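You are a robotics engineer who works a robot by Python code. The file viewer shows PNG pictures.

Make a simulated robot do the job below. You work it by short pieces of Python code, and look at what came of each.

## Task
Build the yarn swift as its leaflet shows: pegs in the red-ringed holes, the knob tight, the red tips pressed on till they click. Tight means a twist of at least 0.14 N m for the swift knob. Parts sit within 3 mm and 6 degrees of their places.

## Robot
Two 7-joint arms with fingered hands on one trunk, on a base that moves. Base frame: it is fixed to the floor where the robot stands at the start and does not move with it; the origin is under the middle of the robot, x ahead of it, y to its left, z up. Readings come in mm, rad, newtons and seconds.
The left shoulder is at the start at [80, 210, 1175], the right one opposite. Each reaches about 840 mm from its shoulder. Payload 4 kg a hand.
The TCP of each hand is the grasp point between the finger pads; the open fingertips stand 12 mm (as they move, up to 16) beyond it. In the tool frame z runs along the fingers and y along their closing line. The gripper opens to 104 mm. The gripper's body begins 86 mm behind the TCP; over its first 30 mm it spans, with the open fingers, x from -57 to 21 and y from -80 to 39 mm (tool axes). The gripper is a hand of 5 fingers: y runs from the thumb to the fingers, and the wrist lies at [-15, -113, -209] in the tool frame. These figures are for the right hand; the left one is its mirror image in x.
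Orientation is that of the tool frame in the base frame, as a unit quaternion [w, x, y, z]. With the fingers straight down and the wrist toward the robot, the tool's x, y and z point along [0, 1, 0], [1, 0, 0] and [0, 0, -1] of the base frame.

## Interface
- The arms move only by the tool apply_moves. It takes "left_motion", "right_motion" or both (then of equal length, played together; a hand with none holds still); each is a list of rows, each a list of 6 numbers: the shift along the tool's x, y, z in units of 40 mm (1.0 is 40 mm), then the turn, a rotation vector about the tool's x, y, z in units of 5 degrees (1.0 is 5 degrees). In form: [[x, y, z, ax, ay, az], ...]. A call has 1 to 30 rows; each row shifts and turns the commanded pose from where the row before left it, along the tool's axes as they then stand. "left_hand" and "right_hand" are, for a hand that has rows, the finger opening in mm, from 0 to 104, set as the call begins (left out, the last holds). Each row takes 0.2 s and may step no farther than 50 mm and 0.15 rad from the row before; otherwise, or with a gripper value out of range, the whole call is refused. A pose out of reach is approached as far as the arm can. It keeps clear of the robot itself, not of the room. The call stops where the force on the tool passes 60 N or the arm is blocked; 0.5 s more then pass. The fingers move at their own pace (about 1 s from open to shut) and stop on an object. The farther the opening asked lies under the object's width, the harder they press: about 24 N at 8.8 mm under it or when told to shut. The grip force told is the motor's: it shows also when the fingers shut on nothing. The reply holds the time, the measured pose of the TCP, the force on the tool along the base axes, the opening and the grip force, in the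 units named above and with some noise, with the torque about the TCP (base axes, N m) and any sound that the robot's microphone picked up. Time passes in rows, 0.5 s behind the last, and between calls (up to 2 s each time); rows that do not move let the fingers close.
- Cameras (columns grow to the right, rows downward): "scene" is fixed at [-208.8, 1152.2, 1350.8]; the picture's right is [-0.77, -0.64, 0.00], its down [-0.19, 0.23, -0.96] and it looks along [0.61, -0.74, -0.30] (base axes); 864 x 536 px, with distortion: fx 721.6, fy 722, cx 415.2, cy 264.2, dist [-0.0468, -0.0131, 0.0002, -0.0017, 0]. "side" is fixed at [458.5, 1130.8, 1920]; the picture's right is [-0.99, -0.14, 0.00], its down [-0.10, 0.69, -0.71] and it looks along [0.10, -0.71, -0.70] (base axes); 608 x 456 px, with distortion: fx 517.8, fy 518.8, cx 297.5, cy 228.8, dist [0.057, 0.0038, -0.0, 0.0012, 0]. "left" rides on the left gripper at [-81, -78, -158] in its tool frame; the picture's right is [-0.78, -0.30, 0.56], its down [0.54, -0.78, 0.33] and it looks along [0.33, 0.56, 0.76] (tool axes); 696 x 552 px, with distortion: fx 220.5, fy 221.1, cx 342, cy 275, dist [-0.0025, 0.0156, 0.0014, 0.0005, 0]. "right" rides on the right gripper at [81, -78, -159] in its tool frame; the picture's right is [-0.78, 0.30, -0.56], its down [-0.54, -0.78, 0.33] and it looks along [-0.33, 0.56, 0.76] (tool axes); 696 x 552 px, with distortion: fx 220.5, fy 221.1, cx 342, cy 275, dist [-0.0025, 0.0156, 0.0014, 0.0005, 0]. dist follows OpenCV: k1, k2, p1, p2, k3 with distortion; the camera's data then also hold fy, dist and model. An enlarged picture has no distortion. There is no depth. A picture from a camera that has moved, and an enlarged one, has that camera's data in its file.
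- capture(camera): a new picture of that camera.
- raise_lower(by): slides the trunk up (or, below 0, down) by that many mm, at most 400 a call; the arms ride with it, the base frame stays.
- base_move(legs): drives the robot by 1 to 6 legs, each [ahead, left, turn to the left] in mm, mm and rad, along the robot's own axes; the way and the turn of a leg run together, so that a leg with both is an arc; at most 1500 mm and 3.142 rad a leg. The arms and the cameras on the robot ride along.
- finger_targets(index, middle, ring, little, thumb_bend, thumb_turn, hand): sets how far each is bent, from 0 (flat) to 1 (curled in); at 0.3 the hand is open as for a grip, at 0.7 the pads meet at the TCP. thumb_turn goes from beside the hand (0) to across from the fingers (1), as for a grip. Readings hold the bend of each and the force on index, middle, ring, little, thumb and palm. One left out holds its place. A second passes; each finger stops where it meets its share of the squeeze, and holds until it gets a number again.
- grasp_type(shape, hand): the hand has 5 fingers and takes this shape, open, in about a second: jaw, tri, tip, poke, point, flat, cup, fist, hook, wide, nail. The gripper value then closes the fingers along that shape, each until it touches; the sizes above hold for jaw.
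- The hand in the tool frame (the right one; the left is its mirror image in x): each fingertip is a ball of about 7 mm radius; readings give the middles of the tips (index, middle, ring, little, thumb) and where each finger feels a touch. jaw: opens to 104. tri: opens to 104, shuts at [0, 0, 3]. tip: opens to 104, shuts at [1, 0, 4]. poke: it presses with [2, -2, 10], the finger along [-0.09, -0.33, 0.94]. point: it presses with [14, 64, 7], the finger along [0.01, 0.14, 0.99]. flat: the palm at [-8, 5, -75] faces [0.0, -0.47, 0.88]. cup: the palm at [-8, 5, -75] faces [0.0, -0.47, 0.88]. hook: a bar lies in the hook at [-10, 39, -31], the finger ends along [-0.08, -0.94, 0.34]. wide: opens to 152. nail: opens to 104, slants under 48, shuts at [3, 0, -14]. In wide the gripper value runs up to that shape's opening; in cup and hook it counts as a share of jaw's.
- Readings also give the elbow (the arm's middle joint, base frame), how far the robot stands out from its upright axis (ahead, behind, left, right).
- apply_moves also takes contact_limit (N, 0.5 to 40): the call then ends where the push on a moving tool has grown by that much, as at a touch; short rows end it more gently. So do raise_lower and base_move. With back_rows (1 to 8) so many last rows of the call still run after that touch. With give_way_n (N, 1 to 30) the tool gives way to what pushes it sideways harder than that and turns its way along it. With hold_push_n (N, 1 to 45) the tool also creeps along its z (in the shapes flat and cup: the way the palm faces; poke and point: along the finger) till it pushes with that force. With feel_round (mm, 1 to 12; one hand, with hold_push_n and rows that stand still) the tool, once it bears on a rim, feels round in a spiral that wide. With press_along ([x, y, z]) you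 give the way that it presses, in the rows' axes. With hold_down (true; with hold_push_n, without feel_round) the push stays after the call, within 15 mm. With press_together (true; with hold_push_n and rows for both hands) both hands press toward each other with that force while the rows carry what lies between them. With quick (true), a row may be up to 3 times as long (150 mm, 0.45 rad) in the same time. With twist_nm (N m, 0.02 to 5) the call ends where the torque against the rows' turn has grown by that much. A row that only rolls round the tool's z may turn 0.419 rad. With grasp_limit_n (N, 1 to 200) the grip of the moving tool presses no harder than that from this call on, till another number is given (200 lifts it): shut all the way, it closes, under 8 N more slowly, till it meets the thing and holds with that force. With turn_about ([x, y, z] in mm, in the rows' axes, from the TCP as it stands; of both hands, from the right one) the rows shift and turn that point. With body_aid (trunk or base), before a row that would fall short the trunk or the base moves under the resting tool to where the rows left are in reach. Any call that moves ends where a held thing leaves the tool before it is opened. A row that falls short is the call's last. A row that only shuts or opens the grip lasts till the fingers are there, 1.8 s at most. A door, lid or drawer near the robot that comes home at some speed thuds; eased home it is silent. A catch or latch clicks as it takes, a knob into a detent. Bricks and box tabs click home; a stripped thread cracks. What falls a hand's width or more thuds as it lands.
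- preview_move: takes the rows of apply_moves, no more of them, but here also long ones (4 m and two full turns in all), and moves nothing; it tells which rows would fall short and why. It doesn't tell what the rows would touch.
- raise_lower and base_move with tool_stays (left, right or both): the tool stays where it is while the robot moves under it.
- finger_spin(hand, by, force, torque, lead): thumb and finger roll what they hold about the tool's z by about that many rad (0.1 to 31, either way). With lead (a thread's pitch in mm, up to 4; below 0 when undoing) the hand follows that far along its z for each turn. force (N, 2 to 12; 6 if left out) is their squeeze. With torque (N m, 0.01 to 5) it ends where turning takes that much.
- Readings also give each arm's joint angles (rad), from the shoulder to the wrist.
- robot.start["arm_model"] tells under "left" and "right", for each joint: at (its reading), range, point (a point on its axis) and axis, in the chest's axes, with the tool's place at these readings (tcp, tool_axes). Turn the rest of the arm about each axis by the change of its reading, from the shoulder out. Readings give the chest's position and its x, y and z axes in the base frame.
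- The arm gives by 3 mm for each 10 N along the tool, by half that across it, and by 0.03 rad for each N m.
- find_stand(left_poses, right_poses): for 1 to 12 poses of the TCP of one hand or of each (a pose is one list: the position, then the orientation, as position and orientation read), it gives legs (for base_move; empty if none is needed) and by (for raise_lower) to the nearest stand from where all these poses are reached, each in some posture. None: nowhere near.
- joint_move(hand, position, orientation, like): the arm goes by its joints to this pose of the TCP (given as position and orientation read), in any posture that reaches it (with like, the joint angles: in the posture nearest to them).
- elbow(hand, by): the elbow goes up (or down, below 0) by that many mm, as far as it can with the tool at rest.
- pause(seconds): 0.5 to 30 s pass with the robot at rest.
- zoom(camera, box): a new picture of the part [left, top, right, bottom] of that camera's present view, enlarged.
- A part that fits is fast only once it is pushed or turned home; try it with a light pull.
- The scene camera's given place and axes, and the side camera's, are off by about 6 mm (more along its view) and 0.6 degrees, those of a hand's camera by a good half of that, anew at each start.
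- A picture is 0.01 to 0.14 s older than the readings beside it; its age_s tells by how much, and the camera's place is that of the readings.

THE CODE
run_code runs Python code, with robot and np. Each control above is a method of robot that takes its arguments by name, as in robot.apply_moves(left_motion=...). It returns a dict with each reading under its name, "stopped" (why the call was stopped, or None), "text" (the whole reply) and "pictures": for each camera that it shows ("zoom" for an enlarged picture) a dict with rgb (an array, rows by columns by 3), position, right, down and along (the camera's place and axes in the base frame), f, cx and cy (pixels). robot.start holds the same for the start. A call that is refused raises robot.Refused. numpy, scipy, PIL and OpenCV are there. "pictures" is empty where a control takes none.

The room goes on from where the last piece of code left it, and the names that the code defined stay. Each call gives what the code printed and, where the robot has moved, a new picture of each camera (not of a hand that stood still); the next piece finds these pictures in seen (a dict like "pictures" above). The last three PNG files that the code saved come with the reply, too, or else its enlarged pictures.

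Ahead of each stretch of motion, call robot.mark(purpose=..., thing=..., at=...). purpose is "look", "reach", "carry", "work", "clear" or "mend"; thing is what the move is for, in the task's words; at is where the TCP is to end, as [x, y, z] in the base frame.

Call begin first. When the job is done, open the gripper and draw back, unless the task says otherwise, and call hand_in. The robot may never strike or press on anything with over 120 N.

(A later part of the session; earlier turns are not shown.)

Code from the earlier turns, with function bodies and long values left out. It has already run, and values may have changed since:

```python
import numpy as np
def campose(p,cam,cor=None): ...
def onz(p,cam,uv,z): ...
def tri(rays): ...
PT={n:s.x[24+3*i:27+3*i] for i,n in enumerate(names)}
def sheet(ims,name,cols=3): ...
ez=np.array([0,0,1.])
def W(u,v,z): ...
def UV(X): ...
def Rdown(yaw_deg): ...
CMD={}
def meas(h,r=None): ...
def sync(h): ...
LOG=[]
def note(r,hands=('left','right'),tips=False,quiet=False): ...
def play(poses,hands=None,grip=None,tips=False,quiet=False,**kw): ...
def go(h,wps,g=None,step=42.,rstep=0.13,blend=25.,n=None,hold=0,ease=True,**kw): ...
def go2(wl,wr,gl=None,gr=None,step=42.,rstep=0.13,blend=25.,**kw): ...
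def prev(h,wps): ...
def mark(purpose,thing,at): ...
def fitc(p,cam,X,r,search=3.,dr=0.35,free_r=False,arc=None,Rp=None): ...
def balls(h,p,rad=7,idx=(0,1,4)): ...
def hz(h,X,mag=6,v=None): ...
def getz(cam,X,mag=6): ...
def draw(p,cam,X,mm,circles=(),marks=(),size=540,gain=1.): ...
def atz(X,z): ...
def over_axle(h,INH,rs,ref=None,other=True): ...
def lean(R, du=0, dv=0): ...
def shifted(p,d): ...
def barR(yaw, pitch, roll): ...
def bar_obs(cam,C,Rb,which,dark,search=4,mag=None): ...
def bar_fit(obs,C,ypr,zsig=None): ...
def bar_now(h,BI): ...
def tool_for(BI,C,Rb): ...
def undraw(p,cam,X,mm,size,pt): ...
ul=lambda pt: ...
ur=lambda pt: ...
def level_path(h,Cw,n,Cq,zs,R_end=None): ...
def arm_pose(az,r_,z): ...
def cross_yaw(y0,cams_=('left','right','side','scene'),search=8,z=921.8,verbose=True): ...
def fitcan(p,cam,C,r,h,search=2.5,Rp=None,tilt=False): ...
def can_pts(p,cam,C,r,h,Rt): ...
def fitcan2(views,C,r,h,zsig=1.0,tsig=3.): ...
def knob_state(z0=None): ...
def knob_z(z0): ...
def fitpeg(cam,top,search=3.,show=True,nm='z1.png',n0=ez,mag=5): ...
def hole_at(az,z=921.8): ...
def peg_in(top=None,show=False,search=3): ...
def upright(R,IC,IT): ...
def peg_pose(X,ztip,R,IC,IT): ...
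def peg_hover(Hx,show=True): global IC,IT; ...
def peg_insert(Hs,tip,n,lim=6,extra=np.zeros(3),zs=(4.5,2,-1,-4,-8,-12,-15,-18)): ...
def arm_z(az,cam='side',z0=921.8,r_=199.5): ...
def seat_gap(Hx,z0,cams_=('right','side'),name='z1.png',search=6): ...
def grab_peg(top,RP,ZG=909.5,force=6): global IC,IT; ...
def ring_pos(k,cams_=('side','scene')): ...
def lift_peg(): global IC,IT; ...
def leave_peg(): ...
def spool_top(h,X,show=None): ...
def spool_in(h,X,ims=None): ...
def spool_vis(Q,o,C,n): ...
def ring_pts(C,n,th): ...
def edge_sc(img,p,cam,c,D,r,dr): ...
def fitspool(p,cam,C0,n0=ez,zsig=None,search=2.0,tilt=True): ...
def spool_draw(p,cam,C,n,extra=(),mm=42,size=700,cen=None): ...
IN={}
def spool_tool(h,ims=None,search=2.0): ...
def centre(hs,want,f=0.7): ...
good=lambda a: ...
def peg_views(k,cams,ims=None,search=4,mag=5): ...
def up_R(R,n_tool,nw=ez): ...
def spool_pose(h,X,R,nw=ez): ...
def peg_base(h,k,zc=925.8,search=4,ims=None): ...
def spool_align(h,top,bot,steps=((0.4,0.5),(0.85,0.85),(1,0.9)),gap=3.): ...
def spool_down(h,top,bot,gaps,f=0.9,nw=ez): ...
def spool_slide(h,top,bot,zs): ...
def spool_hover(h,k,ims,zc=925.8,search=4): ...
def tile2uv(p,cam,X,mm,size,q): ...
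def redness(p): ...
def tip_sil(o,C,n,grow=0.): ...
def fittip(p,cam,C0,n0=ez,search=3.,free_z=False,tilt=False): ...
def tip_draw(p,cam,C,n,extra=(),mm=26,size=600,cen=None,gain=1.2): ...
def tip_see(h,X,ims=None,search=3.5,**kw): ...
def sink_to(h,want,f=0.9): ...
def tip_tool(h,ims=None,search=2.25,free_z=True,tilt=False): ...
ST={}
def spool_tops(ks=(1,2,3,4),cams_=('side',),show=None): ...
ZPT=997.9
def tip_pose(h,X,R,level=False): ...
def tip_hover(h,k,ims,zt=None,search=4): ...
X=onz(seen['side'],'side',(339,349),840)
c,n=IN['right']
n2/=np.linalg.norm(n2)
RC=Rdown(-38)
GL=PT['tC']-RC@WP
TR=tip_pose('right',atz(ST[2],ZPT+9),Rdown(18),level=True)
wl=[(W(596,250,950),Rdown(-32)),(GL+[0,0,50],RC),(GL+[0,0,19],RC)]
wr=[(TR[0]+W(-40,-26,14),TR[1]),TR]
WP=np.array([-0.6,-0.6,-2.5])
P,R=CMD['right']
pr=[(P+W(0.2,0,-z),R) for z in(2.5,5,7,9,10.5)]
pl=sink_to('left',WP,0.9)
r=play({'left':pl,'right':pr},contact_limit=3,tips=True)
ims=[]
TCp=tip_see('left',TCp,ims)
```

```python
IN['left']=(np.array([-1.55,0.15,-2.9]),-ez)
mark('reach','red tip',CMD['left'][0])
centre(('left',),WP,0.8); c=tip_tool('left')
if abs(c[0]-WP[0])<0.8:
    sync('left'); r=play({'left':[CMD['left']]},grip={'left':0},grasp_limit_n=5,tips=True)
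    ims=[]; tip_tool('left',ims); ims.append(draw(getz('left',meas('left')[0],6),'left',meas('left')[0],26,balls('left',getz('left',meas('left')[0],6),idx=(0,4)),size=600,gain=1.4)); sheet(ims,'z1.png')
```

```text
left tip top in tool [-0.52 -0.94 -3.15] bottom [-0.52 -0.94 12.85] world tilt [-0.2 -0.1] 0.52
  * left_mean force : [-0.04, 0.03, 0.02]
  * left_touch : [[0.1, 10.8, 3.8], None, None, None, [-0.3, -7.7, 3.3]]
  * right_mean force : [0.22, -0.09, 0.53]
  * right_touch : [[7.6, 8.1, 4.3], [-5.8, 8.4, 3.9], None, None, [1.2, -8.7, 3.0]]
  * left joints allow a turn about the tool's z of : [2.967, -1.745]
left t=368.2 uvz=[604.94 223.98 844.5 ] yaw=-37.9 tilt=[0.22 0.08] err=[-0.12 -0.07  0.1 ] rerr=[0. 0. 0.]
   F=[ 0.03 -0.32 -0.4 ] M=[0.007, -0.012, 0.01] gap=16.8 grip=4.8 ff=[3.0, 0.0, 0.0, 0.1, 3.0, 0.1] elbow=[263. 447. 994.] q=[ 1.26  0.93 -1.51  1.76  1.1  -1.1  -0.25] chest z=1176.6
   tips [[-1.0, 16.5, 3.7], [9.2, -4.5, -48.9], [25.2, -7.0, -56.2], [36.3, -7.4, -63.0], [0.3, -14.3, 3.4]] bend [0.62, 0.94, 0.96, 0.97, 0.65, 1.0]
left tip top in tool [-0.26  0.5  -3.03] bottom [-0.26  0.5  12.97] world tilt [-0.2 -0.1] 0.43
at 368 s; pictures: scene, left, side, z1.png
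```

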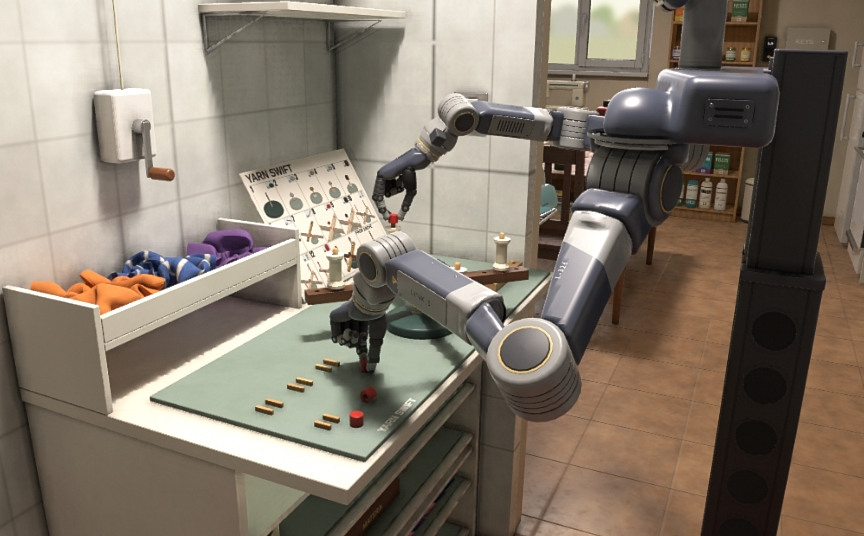

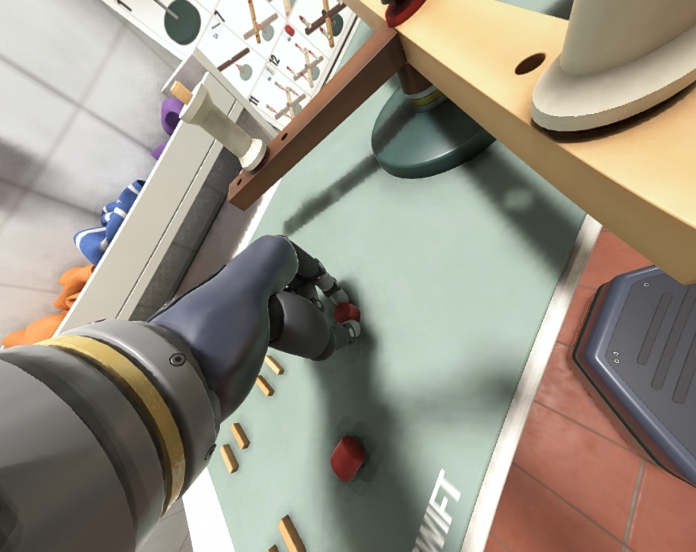

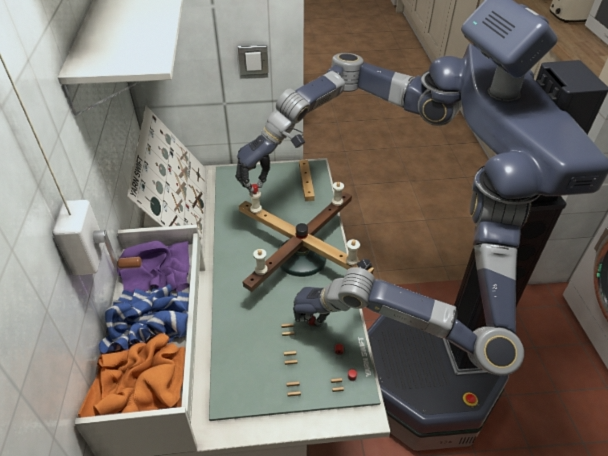

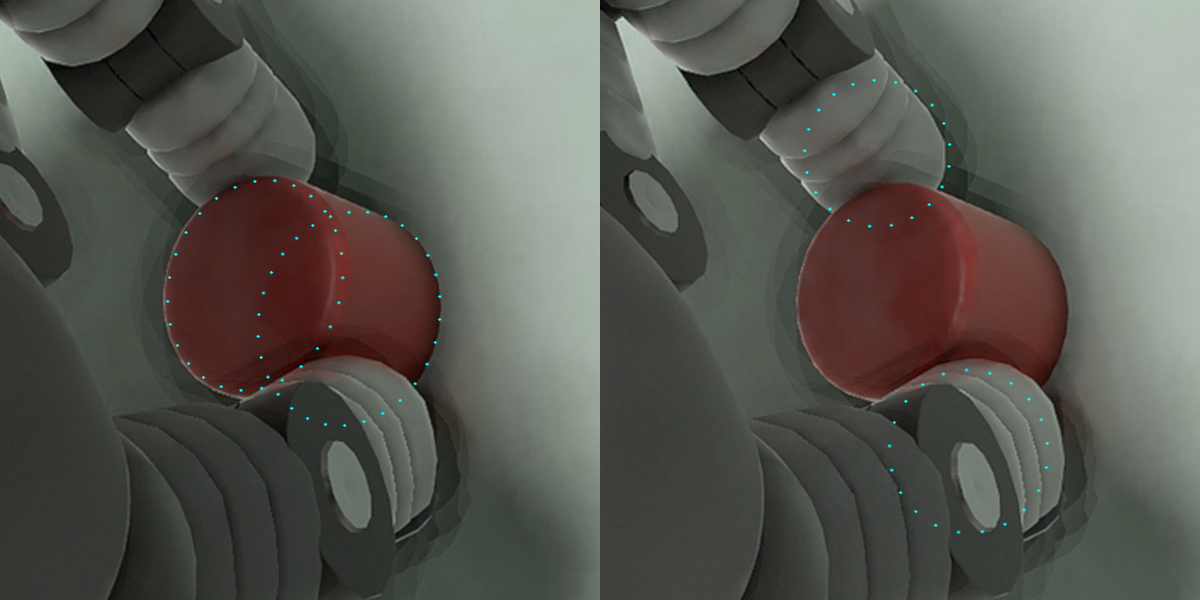

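```python
def spool3d(k,cams_=('side','scene'),search=6):
    rays=[]
    for cam in cams_:
        X=ST[k]; p=getz(cam,X,6); C,s,_=fitc(p,cam,X,[16],search=search); print(k,cam,UV(C).round(1),round(s,1))
        o,_=campose(p,cam); d=C-o; rays.append((o,d/np.linalg.norm(d)))
    return tri(rays)
sync('left'); PL,RL0=CMD['left']; c0=IN['left'][0].copy()
mark('carry','red tip',atz(ST[4],1018))
r=play({'left':[(PL+[0,0,z],RL0) for z in(2,7,15,24)]},tips=True)
c=tip_tool('left',tilt=True); print('creep',(c-c0).round(2))
X=ST[4]; ims=[draw(getz(cam,X,6),cam,X+[0,0,4],30,[(X,16)],size=450) for cam in('side','scene')]
Pm,_=meas('left'); ims+=[draw(getz(cam,Pm,6),cam,Pm-[0,0,4],30,size=450,gain=1.3) for cam in('left','scene')]; sheet(ims,'z1.png',cols=4)
print(UV(spool3d(4)))
```

```text
* left_touch : [[0.6, 11.0, 3.6], None, None, None, [-0.4, -7.9, 2.6]]
  * right_touch : [[6.8, 7.8, 3.9], [-6.3, 8.0, 3.8], None, None, [0.6, -9.2, 3.1]]
  * left joints allow a turn about the tool's z of : [2.967, -1.571]
left t=369.4 uvz=[605.75 223.47 868.8 ] yaw=-37.8 tilt=[0.22 0.08] err=[ 0.8  -0.51  0.3 ] rerr=[-0.   0.   0.1]
   F=[ 0.75 -0.29  0.  ] M=[-0.017, -0.027, 0.01] gap=15.7 grip=5.4 ff=[4.4, 0.1, 0.0, 0.0, 4.5, 0.0] elbow=[ 269.  448. 1006.] q=[ 1.24  0.97 -1.46  1.8   1.13 -1.15 -0.22] chest z=1176.6
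   tips [[-1.0, 16.5, 3.7], [8.7, -3.3, -57.1], [24.6, -6.3, -64.0], [36.3, -6.6, -69.1], [0.3, -14.3, 3.4]] bend [0.62, 1.0, 1.0, 1.0, 0.65, 1.0]
left tip top in tool [-0.04  0.64 -3.13] bottom [-0.12  0.07 12.86] world tilt [ 1.6 -1.1] 0.41
creep [ 0.22  0.14 -0.1 ]
4 side [492.7 112.  986.9] 3.2
4 scene [489.2 106.9 986.9] 0.5
[490.55 108.52 985.7 ]
at 369 s; pictures: scene, left, side, z1.png
```

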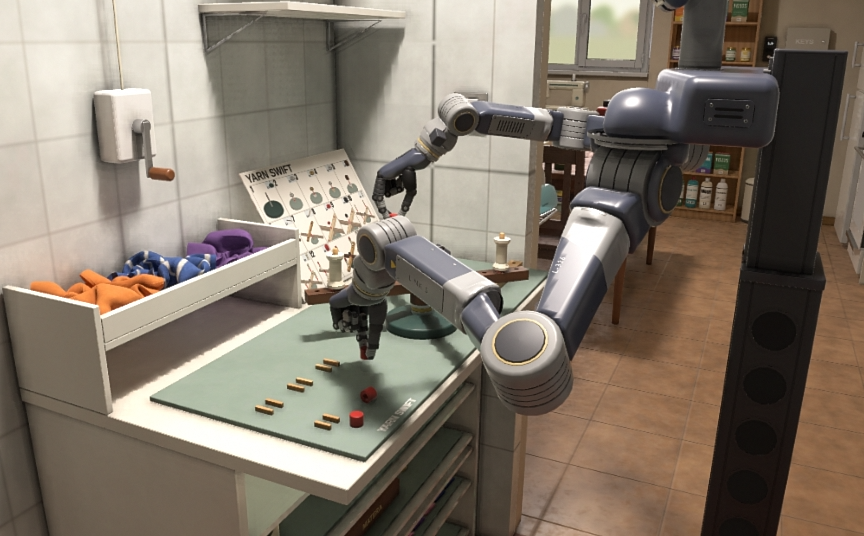

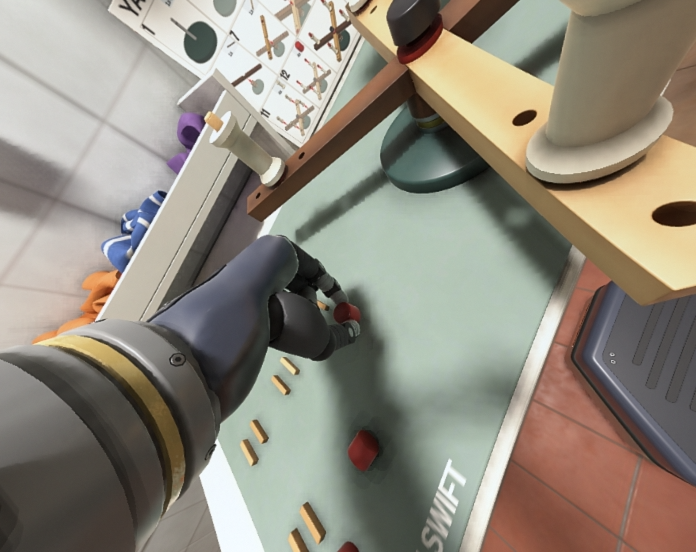

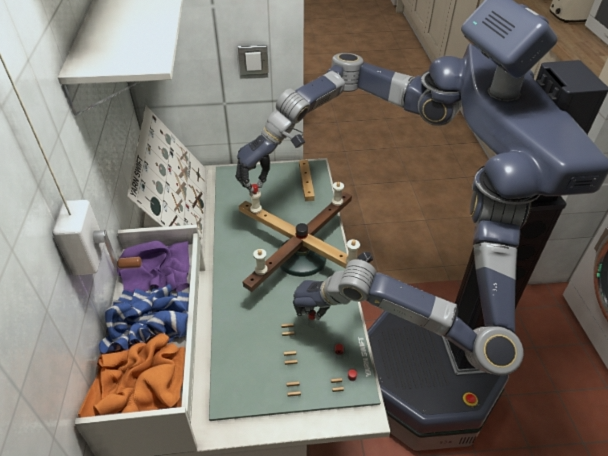

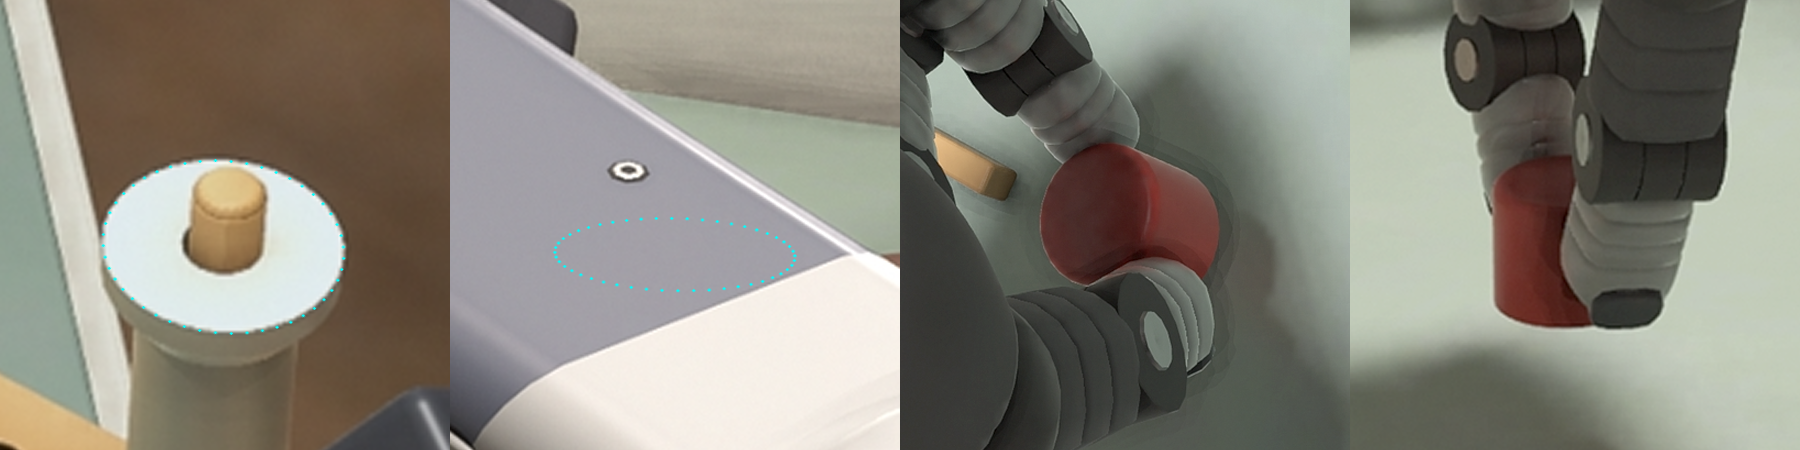

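```python
ST[4]=W(492.8,114.6,989.3)
sync('left'); PL,RL0=CMD['left']
TL=tip_pose('left',ST[4]+[0,0,11+8],Rdown(-24))
wl=[(W(600,220,1000),Rdown(-36)),(TL[0]+W(38,36,18),Rdown(-27)),TL]
mark('carry','red tip',TL[0])
go('left',wl,step=26,blend=35,hold=1,tips=True)
ims=[]; topL,botL=tip_hover('left',4,ims); sheet(ims,'z1.png')
```

```text
* left_touch : [[-0.5, 10.8, 3.7], None, None, None, [0.1, -8.0, 3.0]]
  * right_touch : [[6.7, 8.3, 4.2], [-6.5, 7.9, 4.8], None, None, [0.9, -9.5, 2.8]]
  * left joints allow a turn about the tool's z of : [3.84, -1.745]
left t=372.3 uvz=[ 492.73  116.25 1021.1 ] yaw=-24.3 tilt=[ 0.05 -0.1 ] err=[-0.05  1.52 -0.06] rerr=[-0.1  -0.05 -0.3 ]
   F=[-0.05  0.63  0.1 ] M=[-0.012, -0.007, -0.05] gap=15.6 grip=5.4 ff=[4.4, 0.0, 0.1, 0.0, 4.5, 0.0] elbow=[ 371.  459. 1118.] q=[ 0.93  1.4  -1.18  2.34  1.2  -1.58  0.88] chest z=1174.9
   tips [[-1.0, 16.5, 3.7], [7.8, -2.1, -56.8], [24.7, -5.2, -63.9], [36.3, -6.6, -69.1], [0.3, -14.3, 3.4]] bend [0.62, 1.0, 1.0, 1.0, 0.65, 1.0]
left tip top in tool [ 0.27  1.07 -2.65] bottom [ 0.07  0.32 13.33] world tilt [ 2.7 -0.4] 0.38
left spool [0.99 1.48] 1.7 shaft off -1.0 1.6 | bottom - peg top [-1.08  1.02  7.47]
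at 372 s; pictures: scene, left, side, z1.png
```

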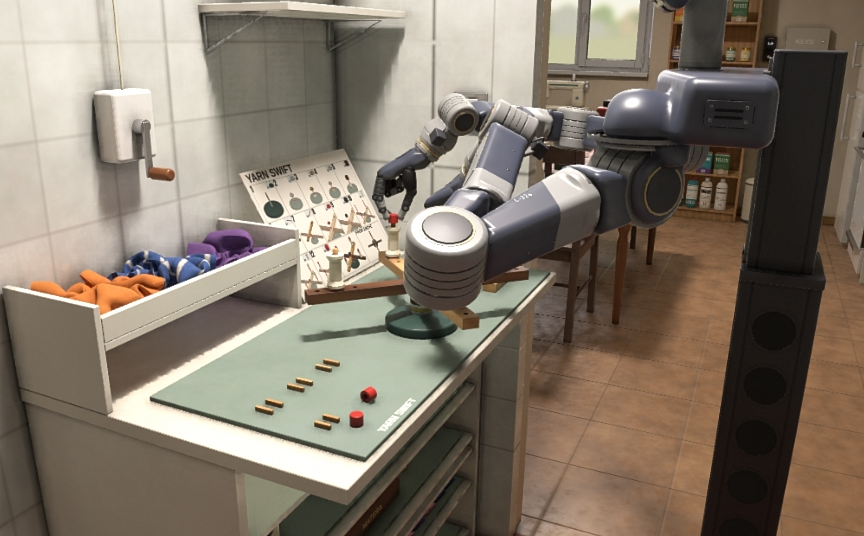

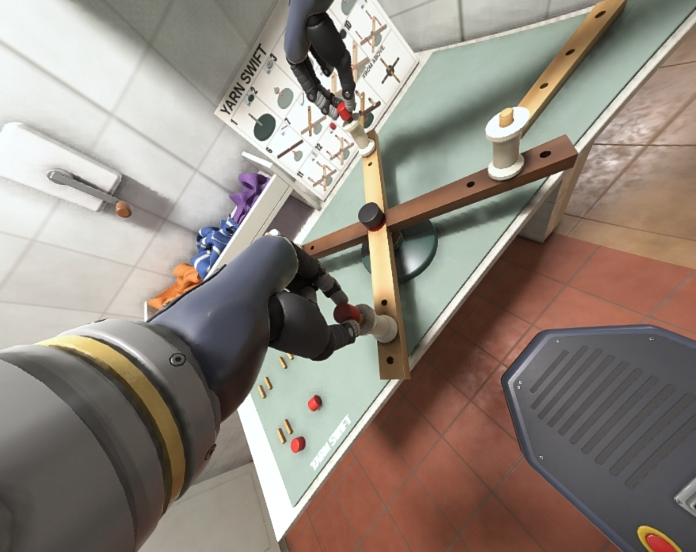

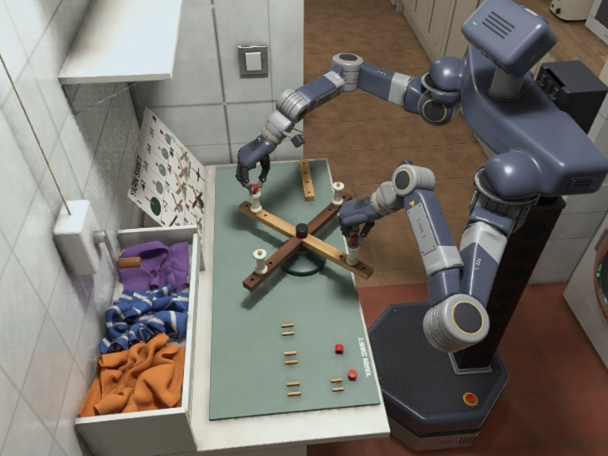

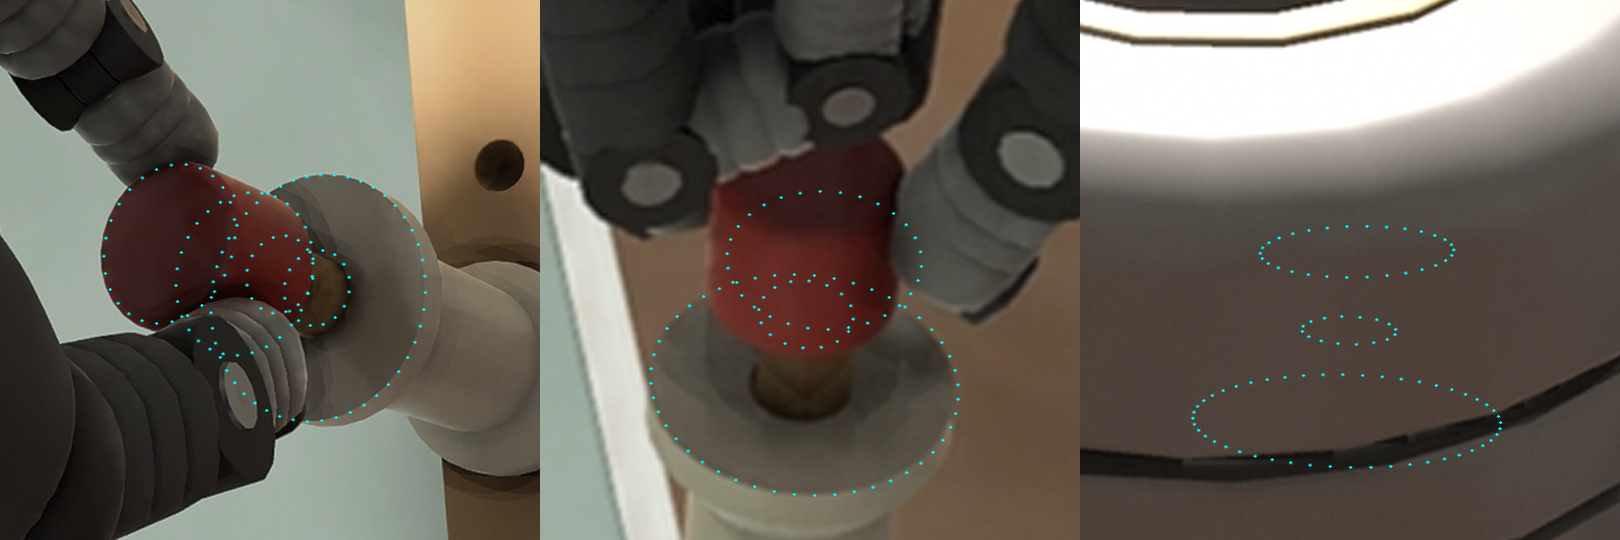

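```python
def rel(h,k,cams_,ims=None,search=4.5,quiet=False):
    """triangulated tip bottom and spool top; same cameras for both, so pose errors cancel"""
    P,R=meas(h); c,n=IN[h]; C0=P+R@c; nw=R@n; A0=ST[k].copy(); ps={cam:getz(cam,(C0+A0)/2-[0,0,4],6) for cam in cams_}
    for it in range(2):
        rt=[];rs=[];fits={}
        for cam,p in ps.items():
            if it==0: Cs,As=C0,A0
            else: Cs,As=prevfit[cam]
            C,_,s1=fittip(p,cam,Cs,nw,search=search if it==0 else 0.75); A,s2,_=fitc(p,cam,As,[16],search=search if it==0 else 0.5)
            o,_=campose(p,cam); B=C-16*nw; fits[cam]=(C,A,s1,s2,o)
            rt.append((o,(B-o)/np.linalg.norm(B-o))); rs.append((o,(A-o)/np.linalg.norm(A-o)))
        B3,A3=tri(rt),tri(rs)
        on=lambda o,X,z:o+(X-o)*(z-o[2])/(X[2]-o[2])
        prevfit={cam:(on(f[4],f[0]-16*nw,B3[2])+16*nw,on(f[4],f[1],A3[2])) for cam,f in fits.items()}
    D=B3-A3; res=[]
    for cam,(C,A,s1,s2,o) in fits.items():
        v=(A-o)/np.linalg.norm(A-o); e=(C-16*nw-A)-D; res.append(round(float(np.linalg.norm(e-(e@v)*v)),2))
        if ims is not None: ims.append(draw(ps[cam],cam,A+[0,0,14],28,[(A,16),(C-16*nw,10,nw),(C-0.3*nw,9.3,nw)],size=540,gain=1.25))
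    if not quiet: print(h,'spool',UV(A3).round(1),'tip bottom - spool top',UV(D).round(2),'resid',res,[(cam,round(f[2],2),round(f[3],1)) for cam,f in fits.items()])
    return D,A3
ims=[]; D,A3=rel('left',4,('left','side'),ims); D2,A2=rel('right',2,('right','side','scene','left'),ims); sheet(ims,'z1.png')
```

```text
left spool [493.5 115.8 990.4] tip bottom - spool top [ 1.13  1.02 15.28] resid [0.35, 0.34] [('left', np.float64(0.36), np.float64(1.7)), ('side', np.float64(0.14), np.float64(1.2))]
right spool [ 731.1 -109.9  985.7] tip bottom - spool top [-1.8  -0.97 10.13] resid [1.57, 1.6, 4.53, 1.78] [('right', np.float64(0.31), np.float64(2.0)), ('side', np.float64(0.18), np.float64(1.5)), ('scene', np.float64(0.17), np.float64(0.8)), ('left', np.float64(0.21), np.float64(2.2))]
at 372 s; pictures: z1.png
```

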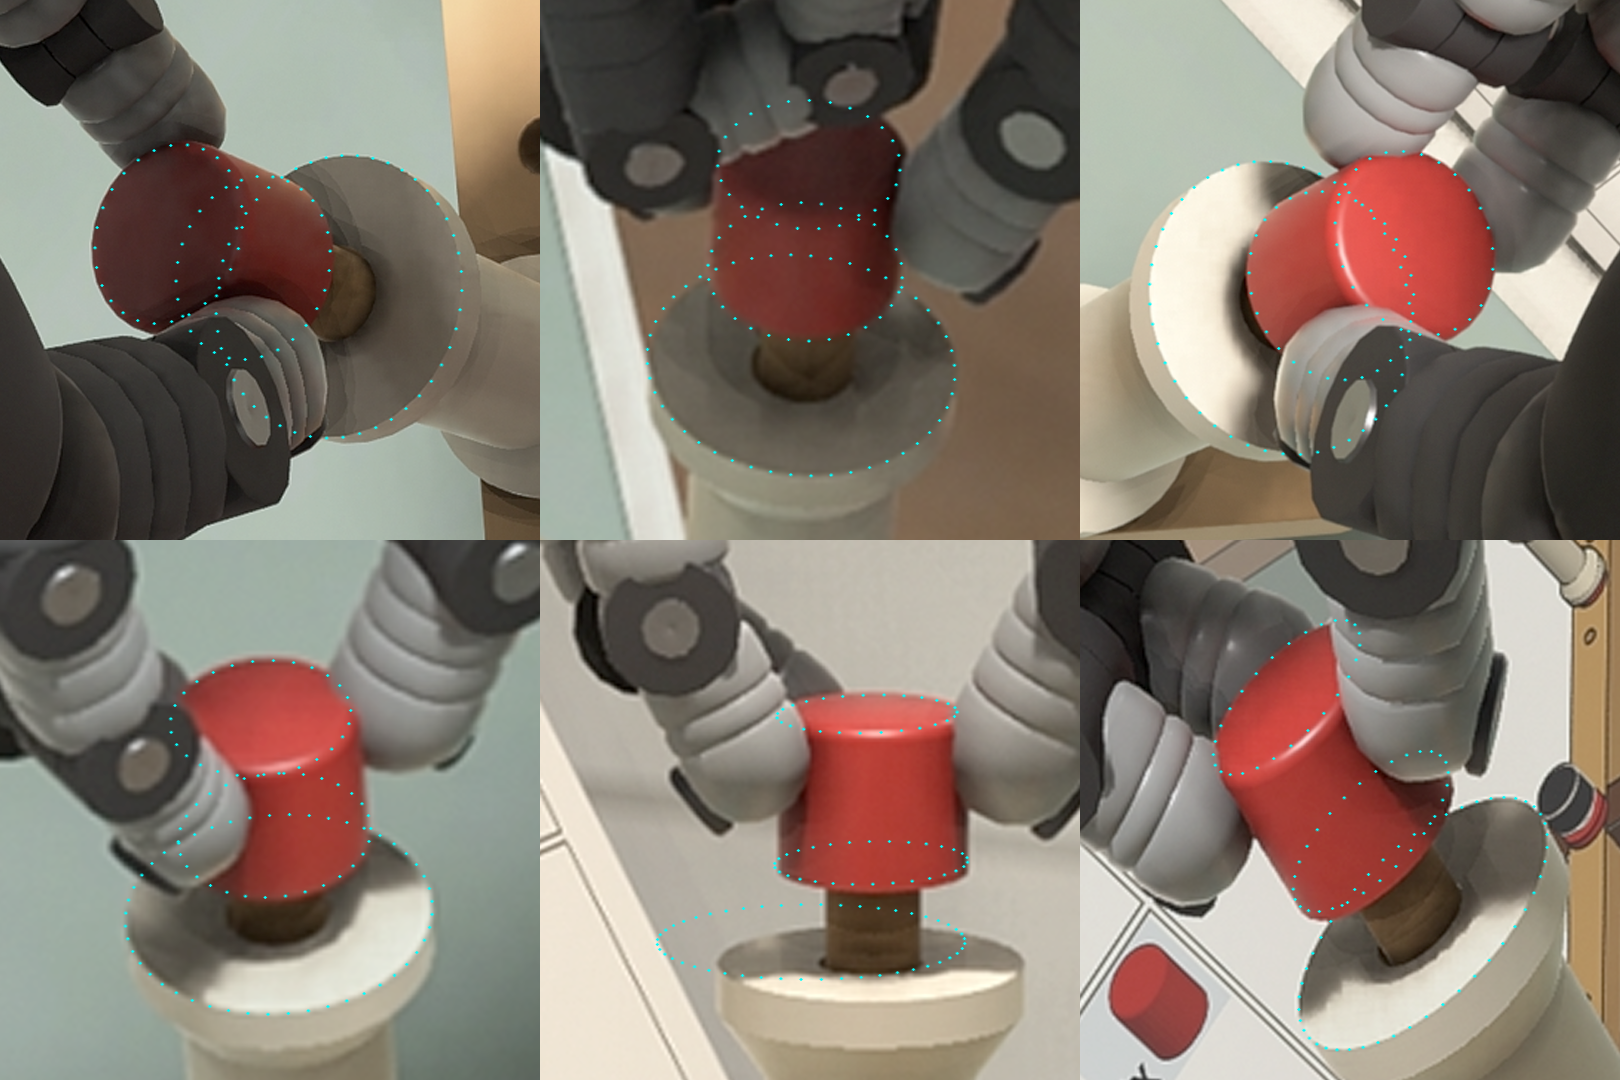

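```python
ST[4]=A3.copy(); ST[2]=W(730.3,-110.2,984.2)
sync('left'); P,R=CMD['left']
pl=[(P+W(-1.35*f,-1.25*f,-z),R) for f,z in((0.7,1),(1,2.2),(1,4),(1,5.7),(1,7))]
mark('work','red tip',pl[-1][0])
r=play({'left':pl},contact_limit=3,tips=True); print(r['stopped'],r['right_wrist_force'])
tip_tool('left',tilt=True); tip_tool('right',tilt=True)
ims=[]; D,A3=rel('left',4,('left','side'),ims); D2,A2=rel('right',2,('right','side','left'),ims)
ims.append(draw(getz('scene',ST[2]),'scene',ST[2]+[0,0,14],28,size=540)); sheet(ims,'z1.png')
```

```text
* left_touch : [[0.4, 11.4, 4.6], None, None, None, [-0.1, -7.9, 4.2]]
  * right_touch : [[7.2, 7.4, 4.1], [-4.7, 7.1, 3.7], None, None, [1.5, -10.2, 3.3]]
  * left joints allow a turn about the tool's z of : [3.84, -1.92]
left t=373.7 uvz=[ 493.09  113.08 1012.  ] yaw=-24.5 tilt=[-0.16 -0.2 ] err=[ 1.71 -1.93 -2.1 ] rerr=[-0.1   0.21 -0.16]
   F=[ 0.05 -1.04  1.8 ] M=[0.01, -0.002, 0.03] gap=15.6 grip=4.7 ff=[4.6, 0.0, 0.0, 0.0, 4.6, 0.0] elbow=[ 374.  452. 1112.] q=[ 0.92  1.39 -1.21  2.35  1.17 -1.57  0.89] chest z=1174.9
   tips [[-1.0, 16.5, 3.7], [7.8, -2.1, -56.8], [24.7, -5.2, -63.9], [36.3, -6.6, -69.1], [0.3, -14.3, 3.4]] bend [0.62, 1.0, 1.0, 1.0, 0.65, 1.0]
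None [-0.9, 0.1, 0.6]
left tip top in tool [ 0.18  1.23 -2.9 ] bottom [ 0.33  0.09 13.06] world tilt [ 3.7 -2. ] 0.37
right tip top in tool [ 2.11 -0.86 -2.5 ] bottom [ 2.06 -2.16 13.45] world tilt [ 1.6 -1.2] 0.31
left spool [493.8 113.9 989.2] tip bottom - spool top [-0.21 -0.2   8.89] resid [0.3, 0.3] [('left', np.float64(0.37), np.float64(1.6)), ('side', np.float64(0.14), np.float64(1.4))]
right spool [ 729.1 -110.2  985.7] tip bottom - spool top [-0.58 -0.44 10.07] resid [0.25, 0.25, 0.27] [('right', np.float64(0.29), np.float64(1.9)), ('side', np.float64(0.19), np.float64(1.5)), ('left', np.float64(0.19), np.float64(2.5))]
at 374 s; pictures: scene, left, side, z1.png
```

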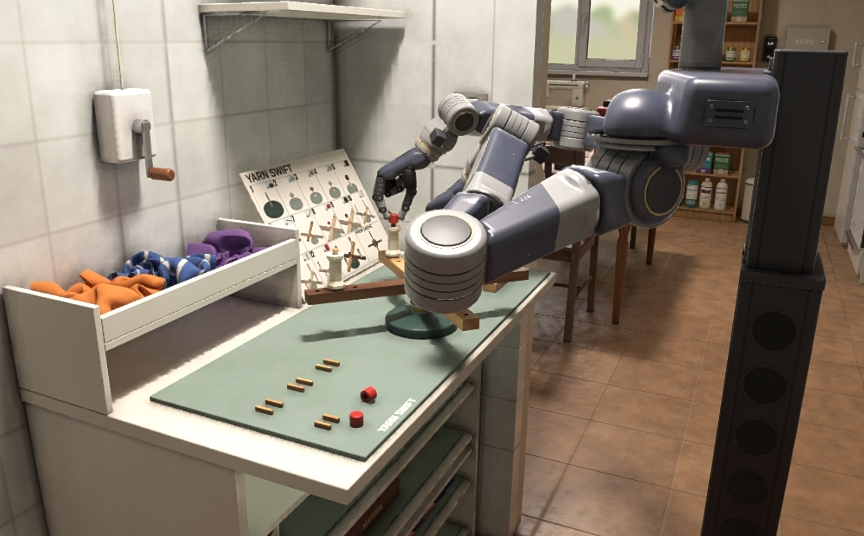

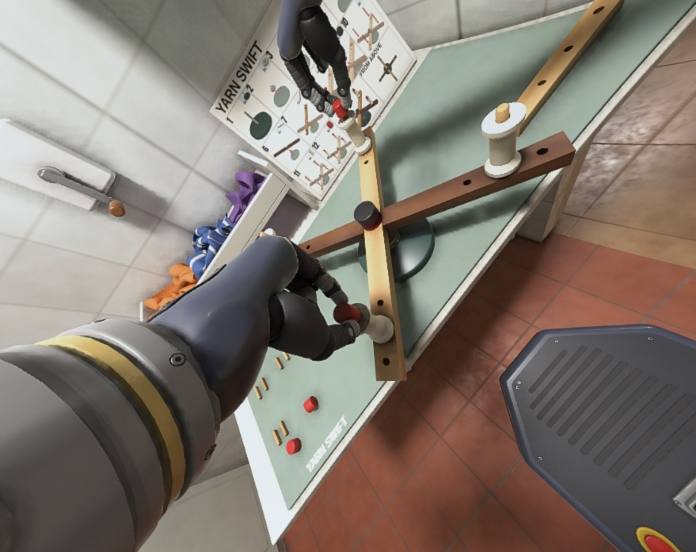

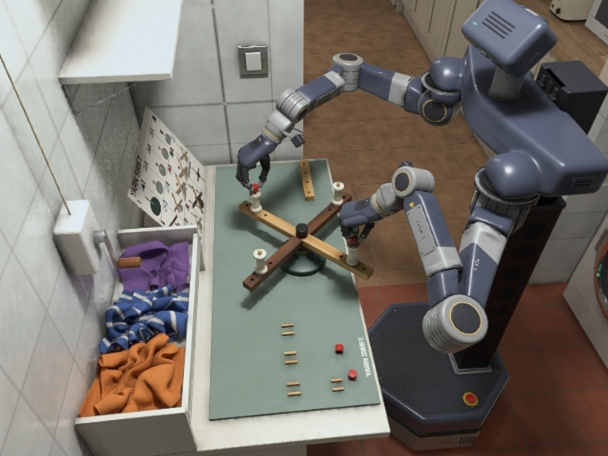

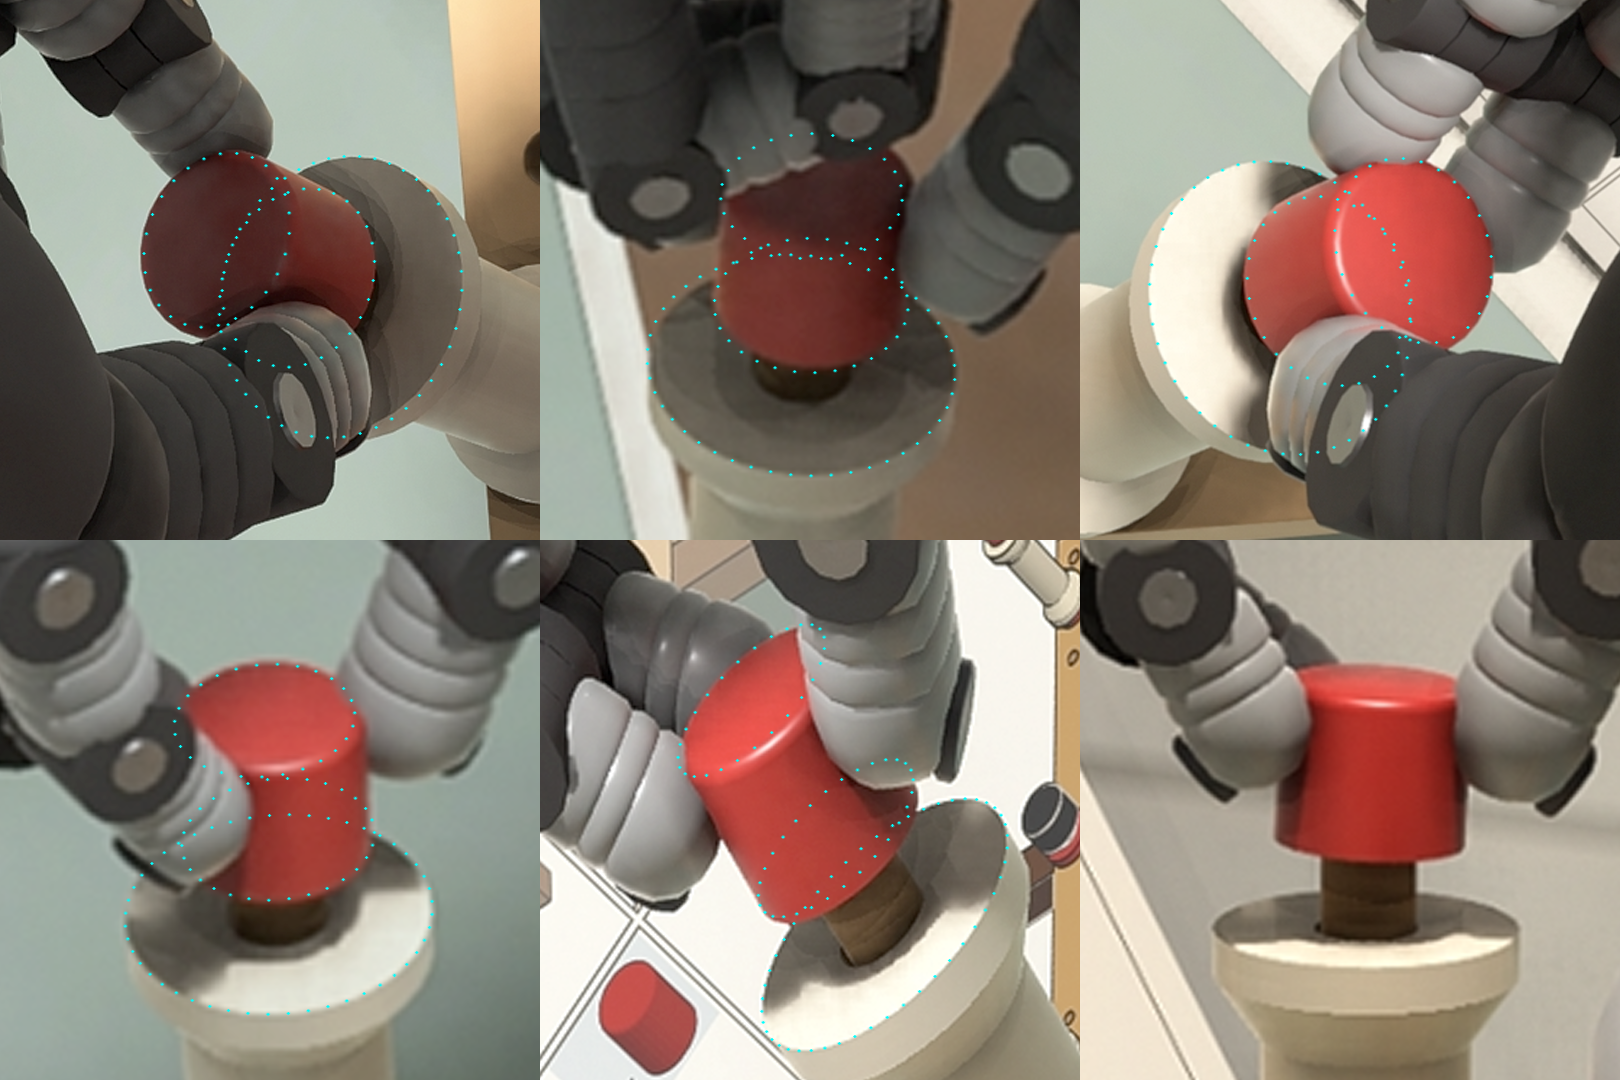

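```python
ST[4]=A3.copy(); ST[2]=A2.copy()
def both_state(kl=4,kr=2,cl=('left','side'),cr=('right','side','left'),extra=None):
    tip_tool('left',tilt=True); tip_tool('right',tilt=True)
    ims=[]; D,A3=rel('left',kl,cl,ims); D2,A2=rel('right',kr,cr,ims); ST[kl]=A3; ST[kr]=A2
    if extra: ims.append(draw(getz(extra[0],ST[extra[1]]),extra[0],ST[extra[1]]+[0,0,14],28,size=540))
    sheet(ims,'z1.png'); return D,D2
sync('left'); sync('right'); (PL,RL0),(PR,RR0)=CMD['left'],CMD['right']
fs=(0.2,0.4,0.6,0.8,1,1,1)
mark('work','red tip',PL-[0,0,12])
r=play({'left':[(PL+W(-0.8,0.8,-5.5)*f,RL0) for f in fs],'right':[(PR+W(0,0,-3)*f,RR0) for f in fs]},contact_limit=6,tips=True)
D,D2=both_state(extra=('scene',2))
```

```text
* left_mean force : [-0.57, 0.02, 3.78]
  * left_touch : [[1.4, 10.9, 4.1], None, None, None, [0.1, -7.7, 4.8]]
  * right_mean force : [-0.12, 0.08, 3.64]
  * right_touch : [[7.5, 9.2, 4.1], [-6.3, 7.7, 4.2], None, None, [1.2, -9.4, 2.9]]
  * left joints allow a turn about the tool's z of : [3.84, -1.92]
  * right joints allow a turn about the tool's z of : [2.269, -1.92]
left t=375.3 uvz=[ 491.24  114.77 1009.  ] yaw=-24.5 tilt=[-0.05 -0.15] err=[-1.05  0.89  2.5 ] rerr=[ 0.05 -0.1   0.  ]
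   F=[-0.37  1.43  3.1 ] M=[0.01, -0.002, 0.01] gap=15.6 grip=5.3 ff=[4.6, 0.0, 0.0, 0.0, 5.0, 0.0] elbow=[ 366.  455. 1106.] q=[ 0.93  1.37 -1.23  2.36  1.15 -1.56  0.89] chest z=1174.9
   tips [[-1.0, 16.5, 3.7], [7.8, -2.1, -56.8], [24.7, -5.2, -63.9], [36.3, -6.6, -69.1], [0.3, -14.3, 3.4]] bend [0.63, 1.0, 1.0, 1.0, 0.65, 1.0]
right t=375.3 uvz=[ 728.5 -111.8 1008.8] yaw=18.0 tilt=[2.81 2.86] err=[-1.5  -0.25  0.2 ] rerr=[ 0.01  0.01 -0.26]
   F=[ 0.97 -0.65  3.2 ] M=[0.012, 0.007, 0.01] gap=11.7 grip=9.3 ff=[6.8, 3.5, 0.0, 0.1, 9.1, 0.1] elbow=[ 433. -406. 1168.] q=[ 0.65  1.56 -1.43  1.51  1.2  -1.09  0.61] chest z=1174.9
   tips [[8.5, 13.0, 4.1], [-9.0, 10.0, 4.3], [-25.7, -3.4, -65.5], [-37.0, -5.2, -70.2], [0.9, -14.0, 3.4]] bend [0.65, 0.67, 1.0, 1.0, 0.65, 1.0]
left tip top in tool [ 0.65  2.48 -2.05] bottom [ 2.51  0.61 13.74] world tilt [ 3.4 -8.7] 0.37
right tip top in tool [ 2.1  -0.03 -3.65] bottom [ 1.55 -1.38 12.28] world tilt [1.2 0.5] 0.32
left spool [493.5 116.9 988.5] tip bottom - spool top [-0.97 -0.28  7.15] resid [0.27, 0.27] [('left', np.float64(0.37), np.float64(1.8)), ('side', np.float64(0.12), np.float64(1.5))]
right spool [ 729.5 -110.1  986.3] tip bottom - spool top [-0.48 -0.26  8.83] resid [0.18, 0.28, 0.35] [('right', np.float64(0.31), np.float64(1.8)), ('side', np.float64(0.18), np.float64(1.5)), ('left', np.float64(0.2), np.float64(2.2))]
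at 375 s; pictures: scene, left, side, z1.png
```

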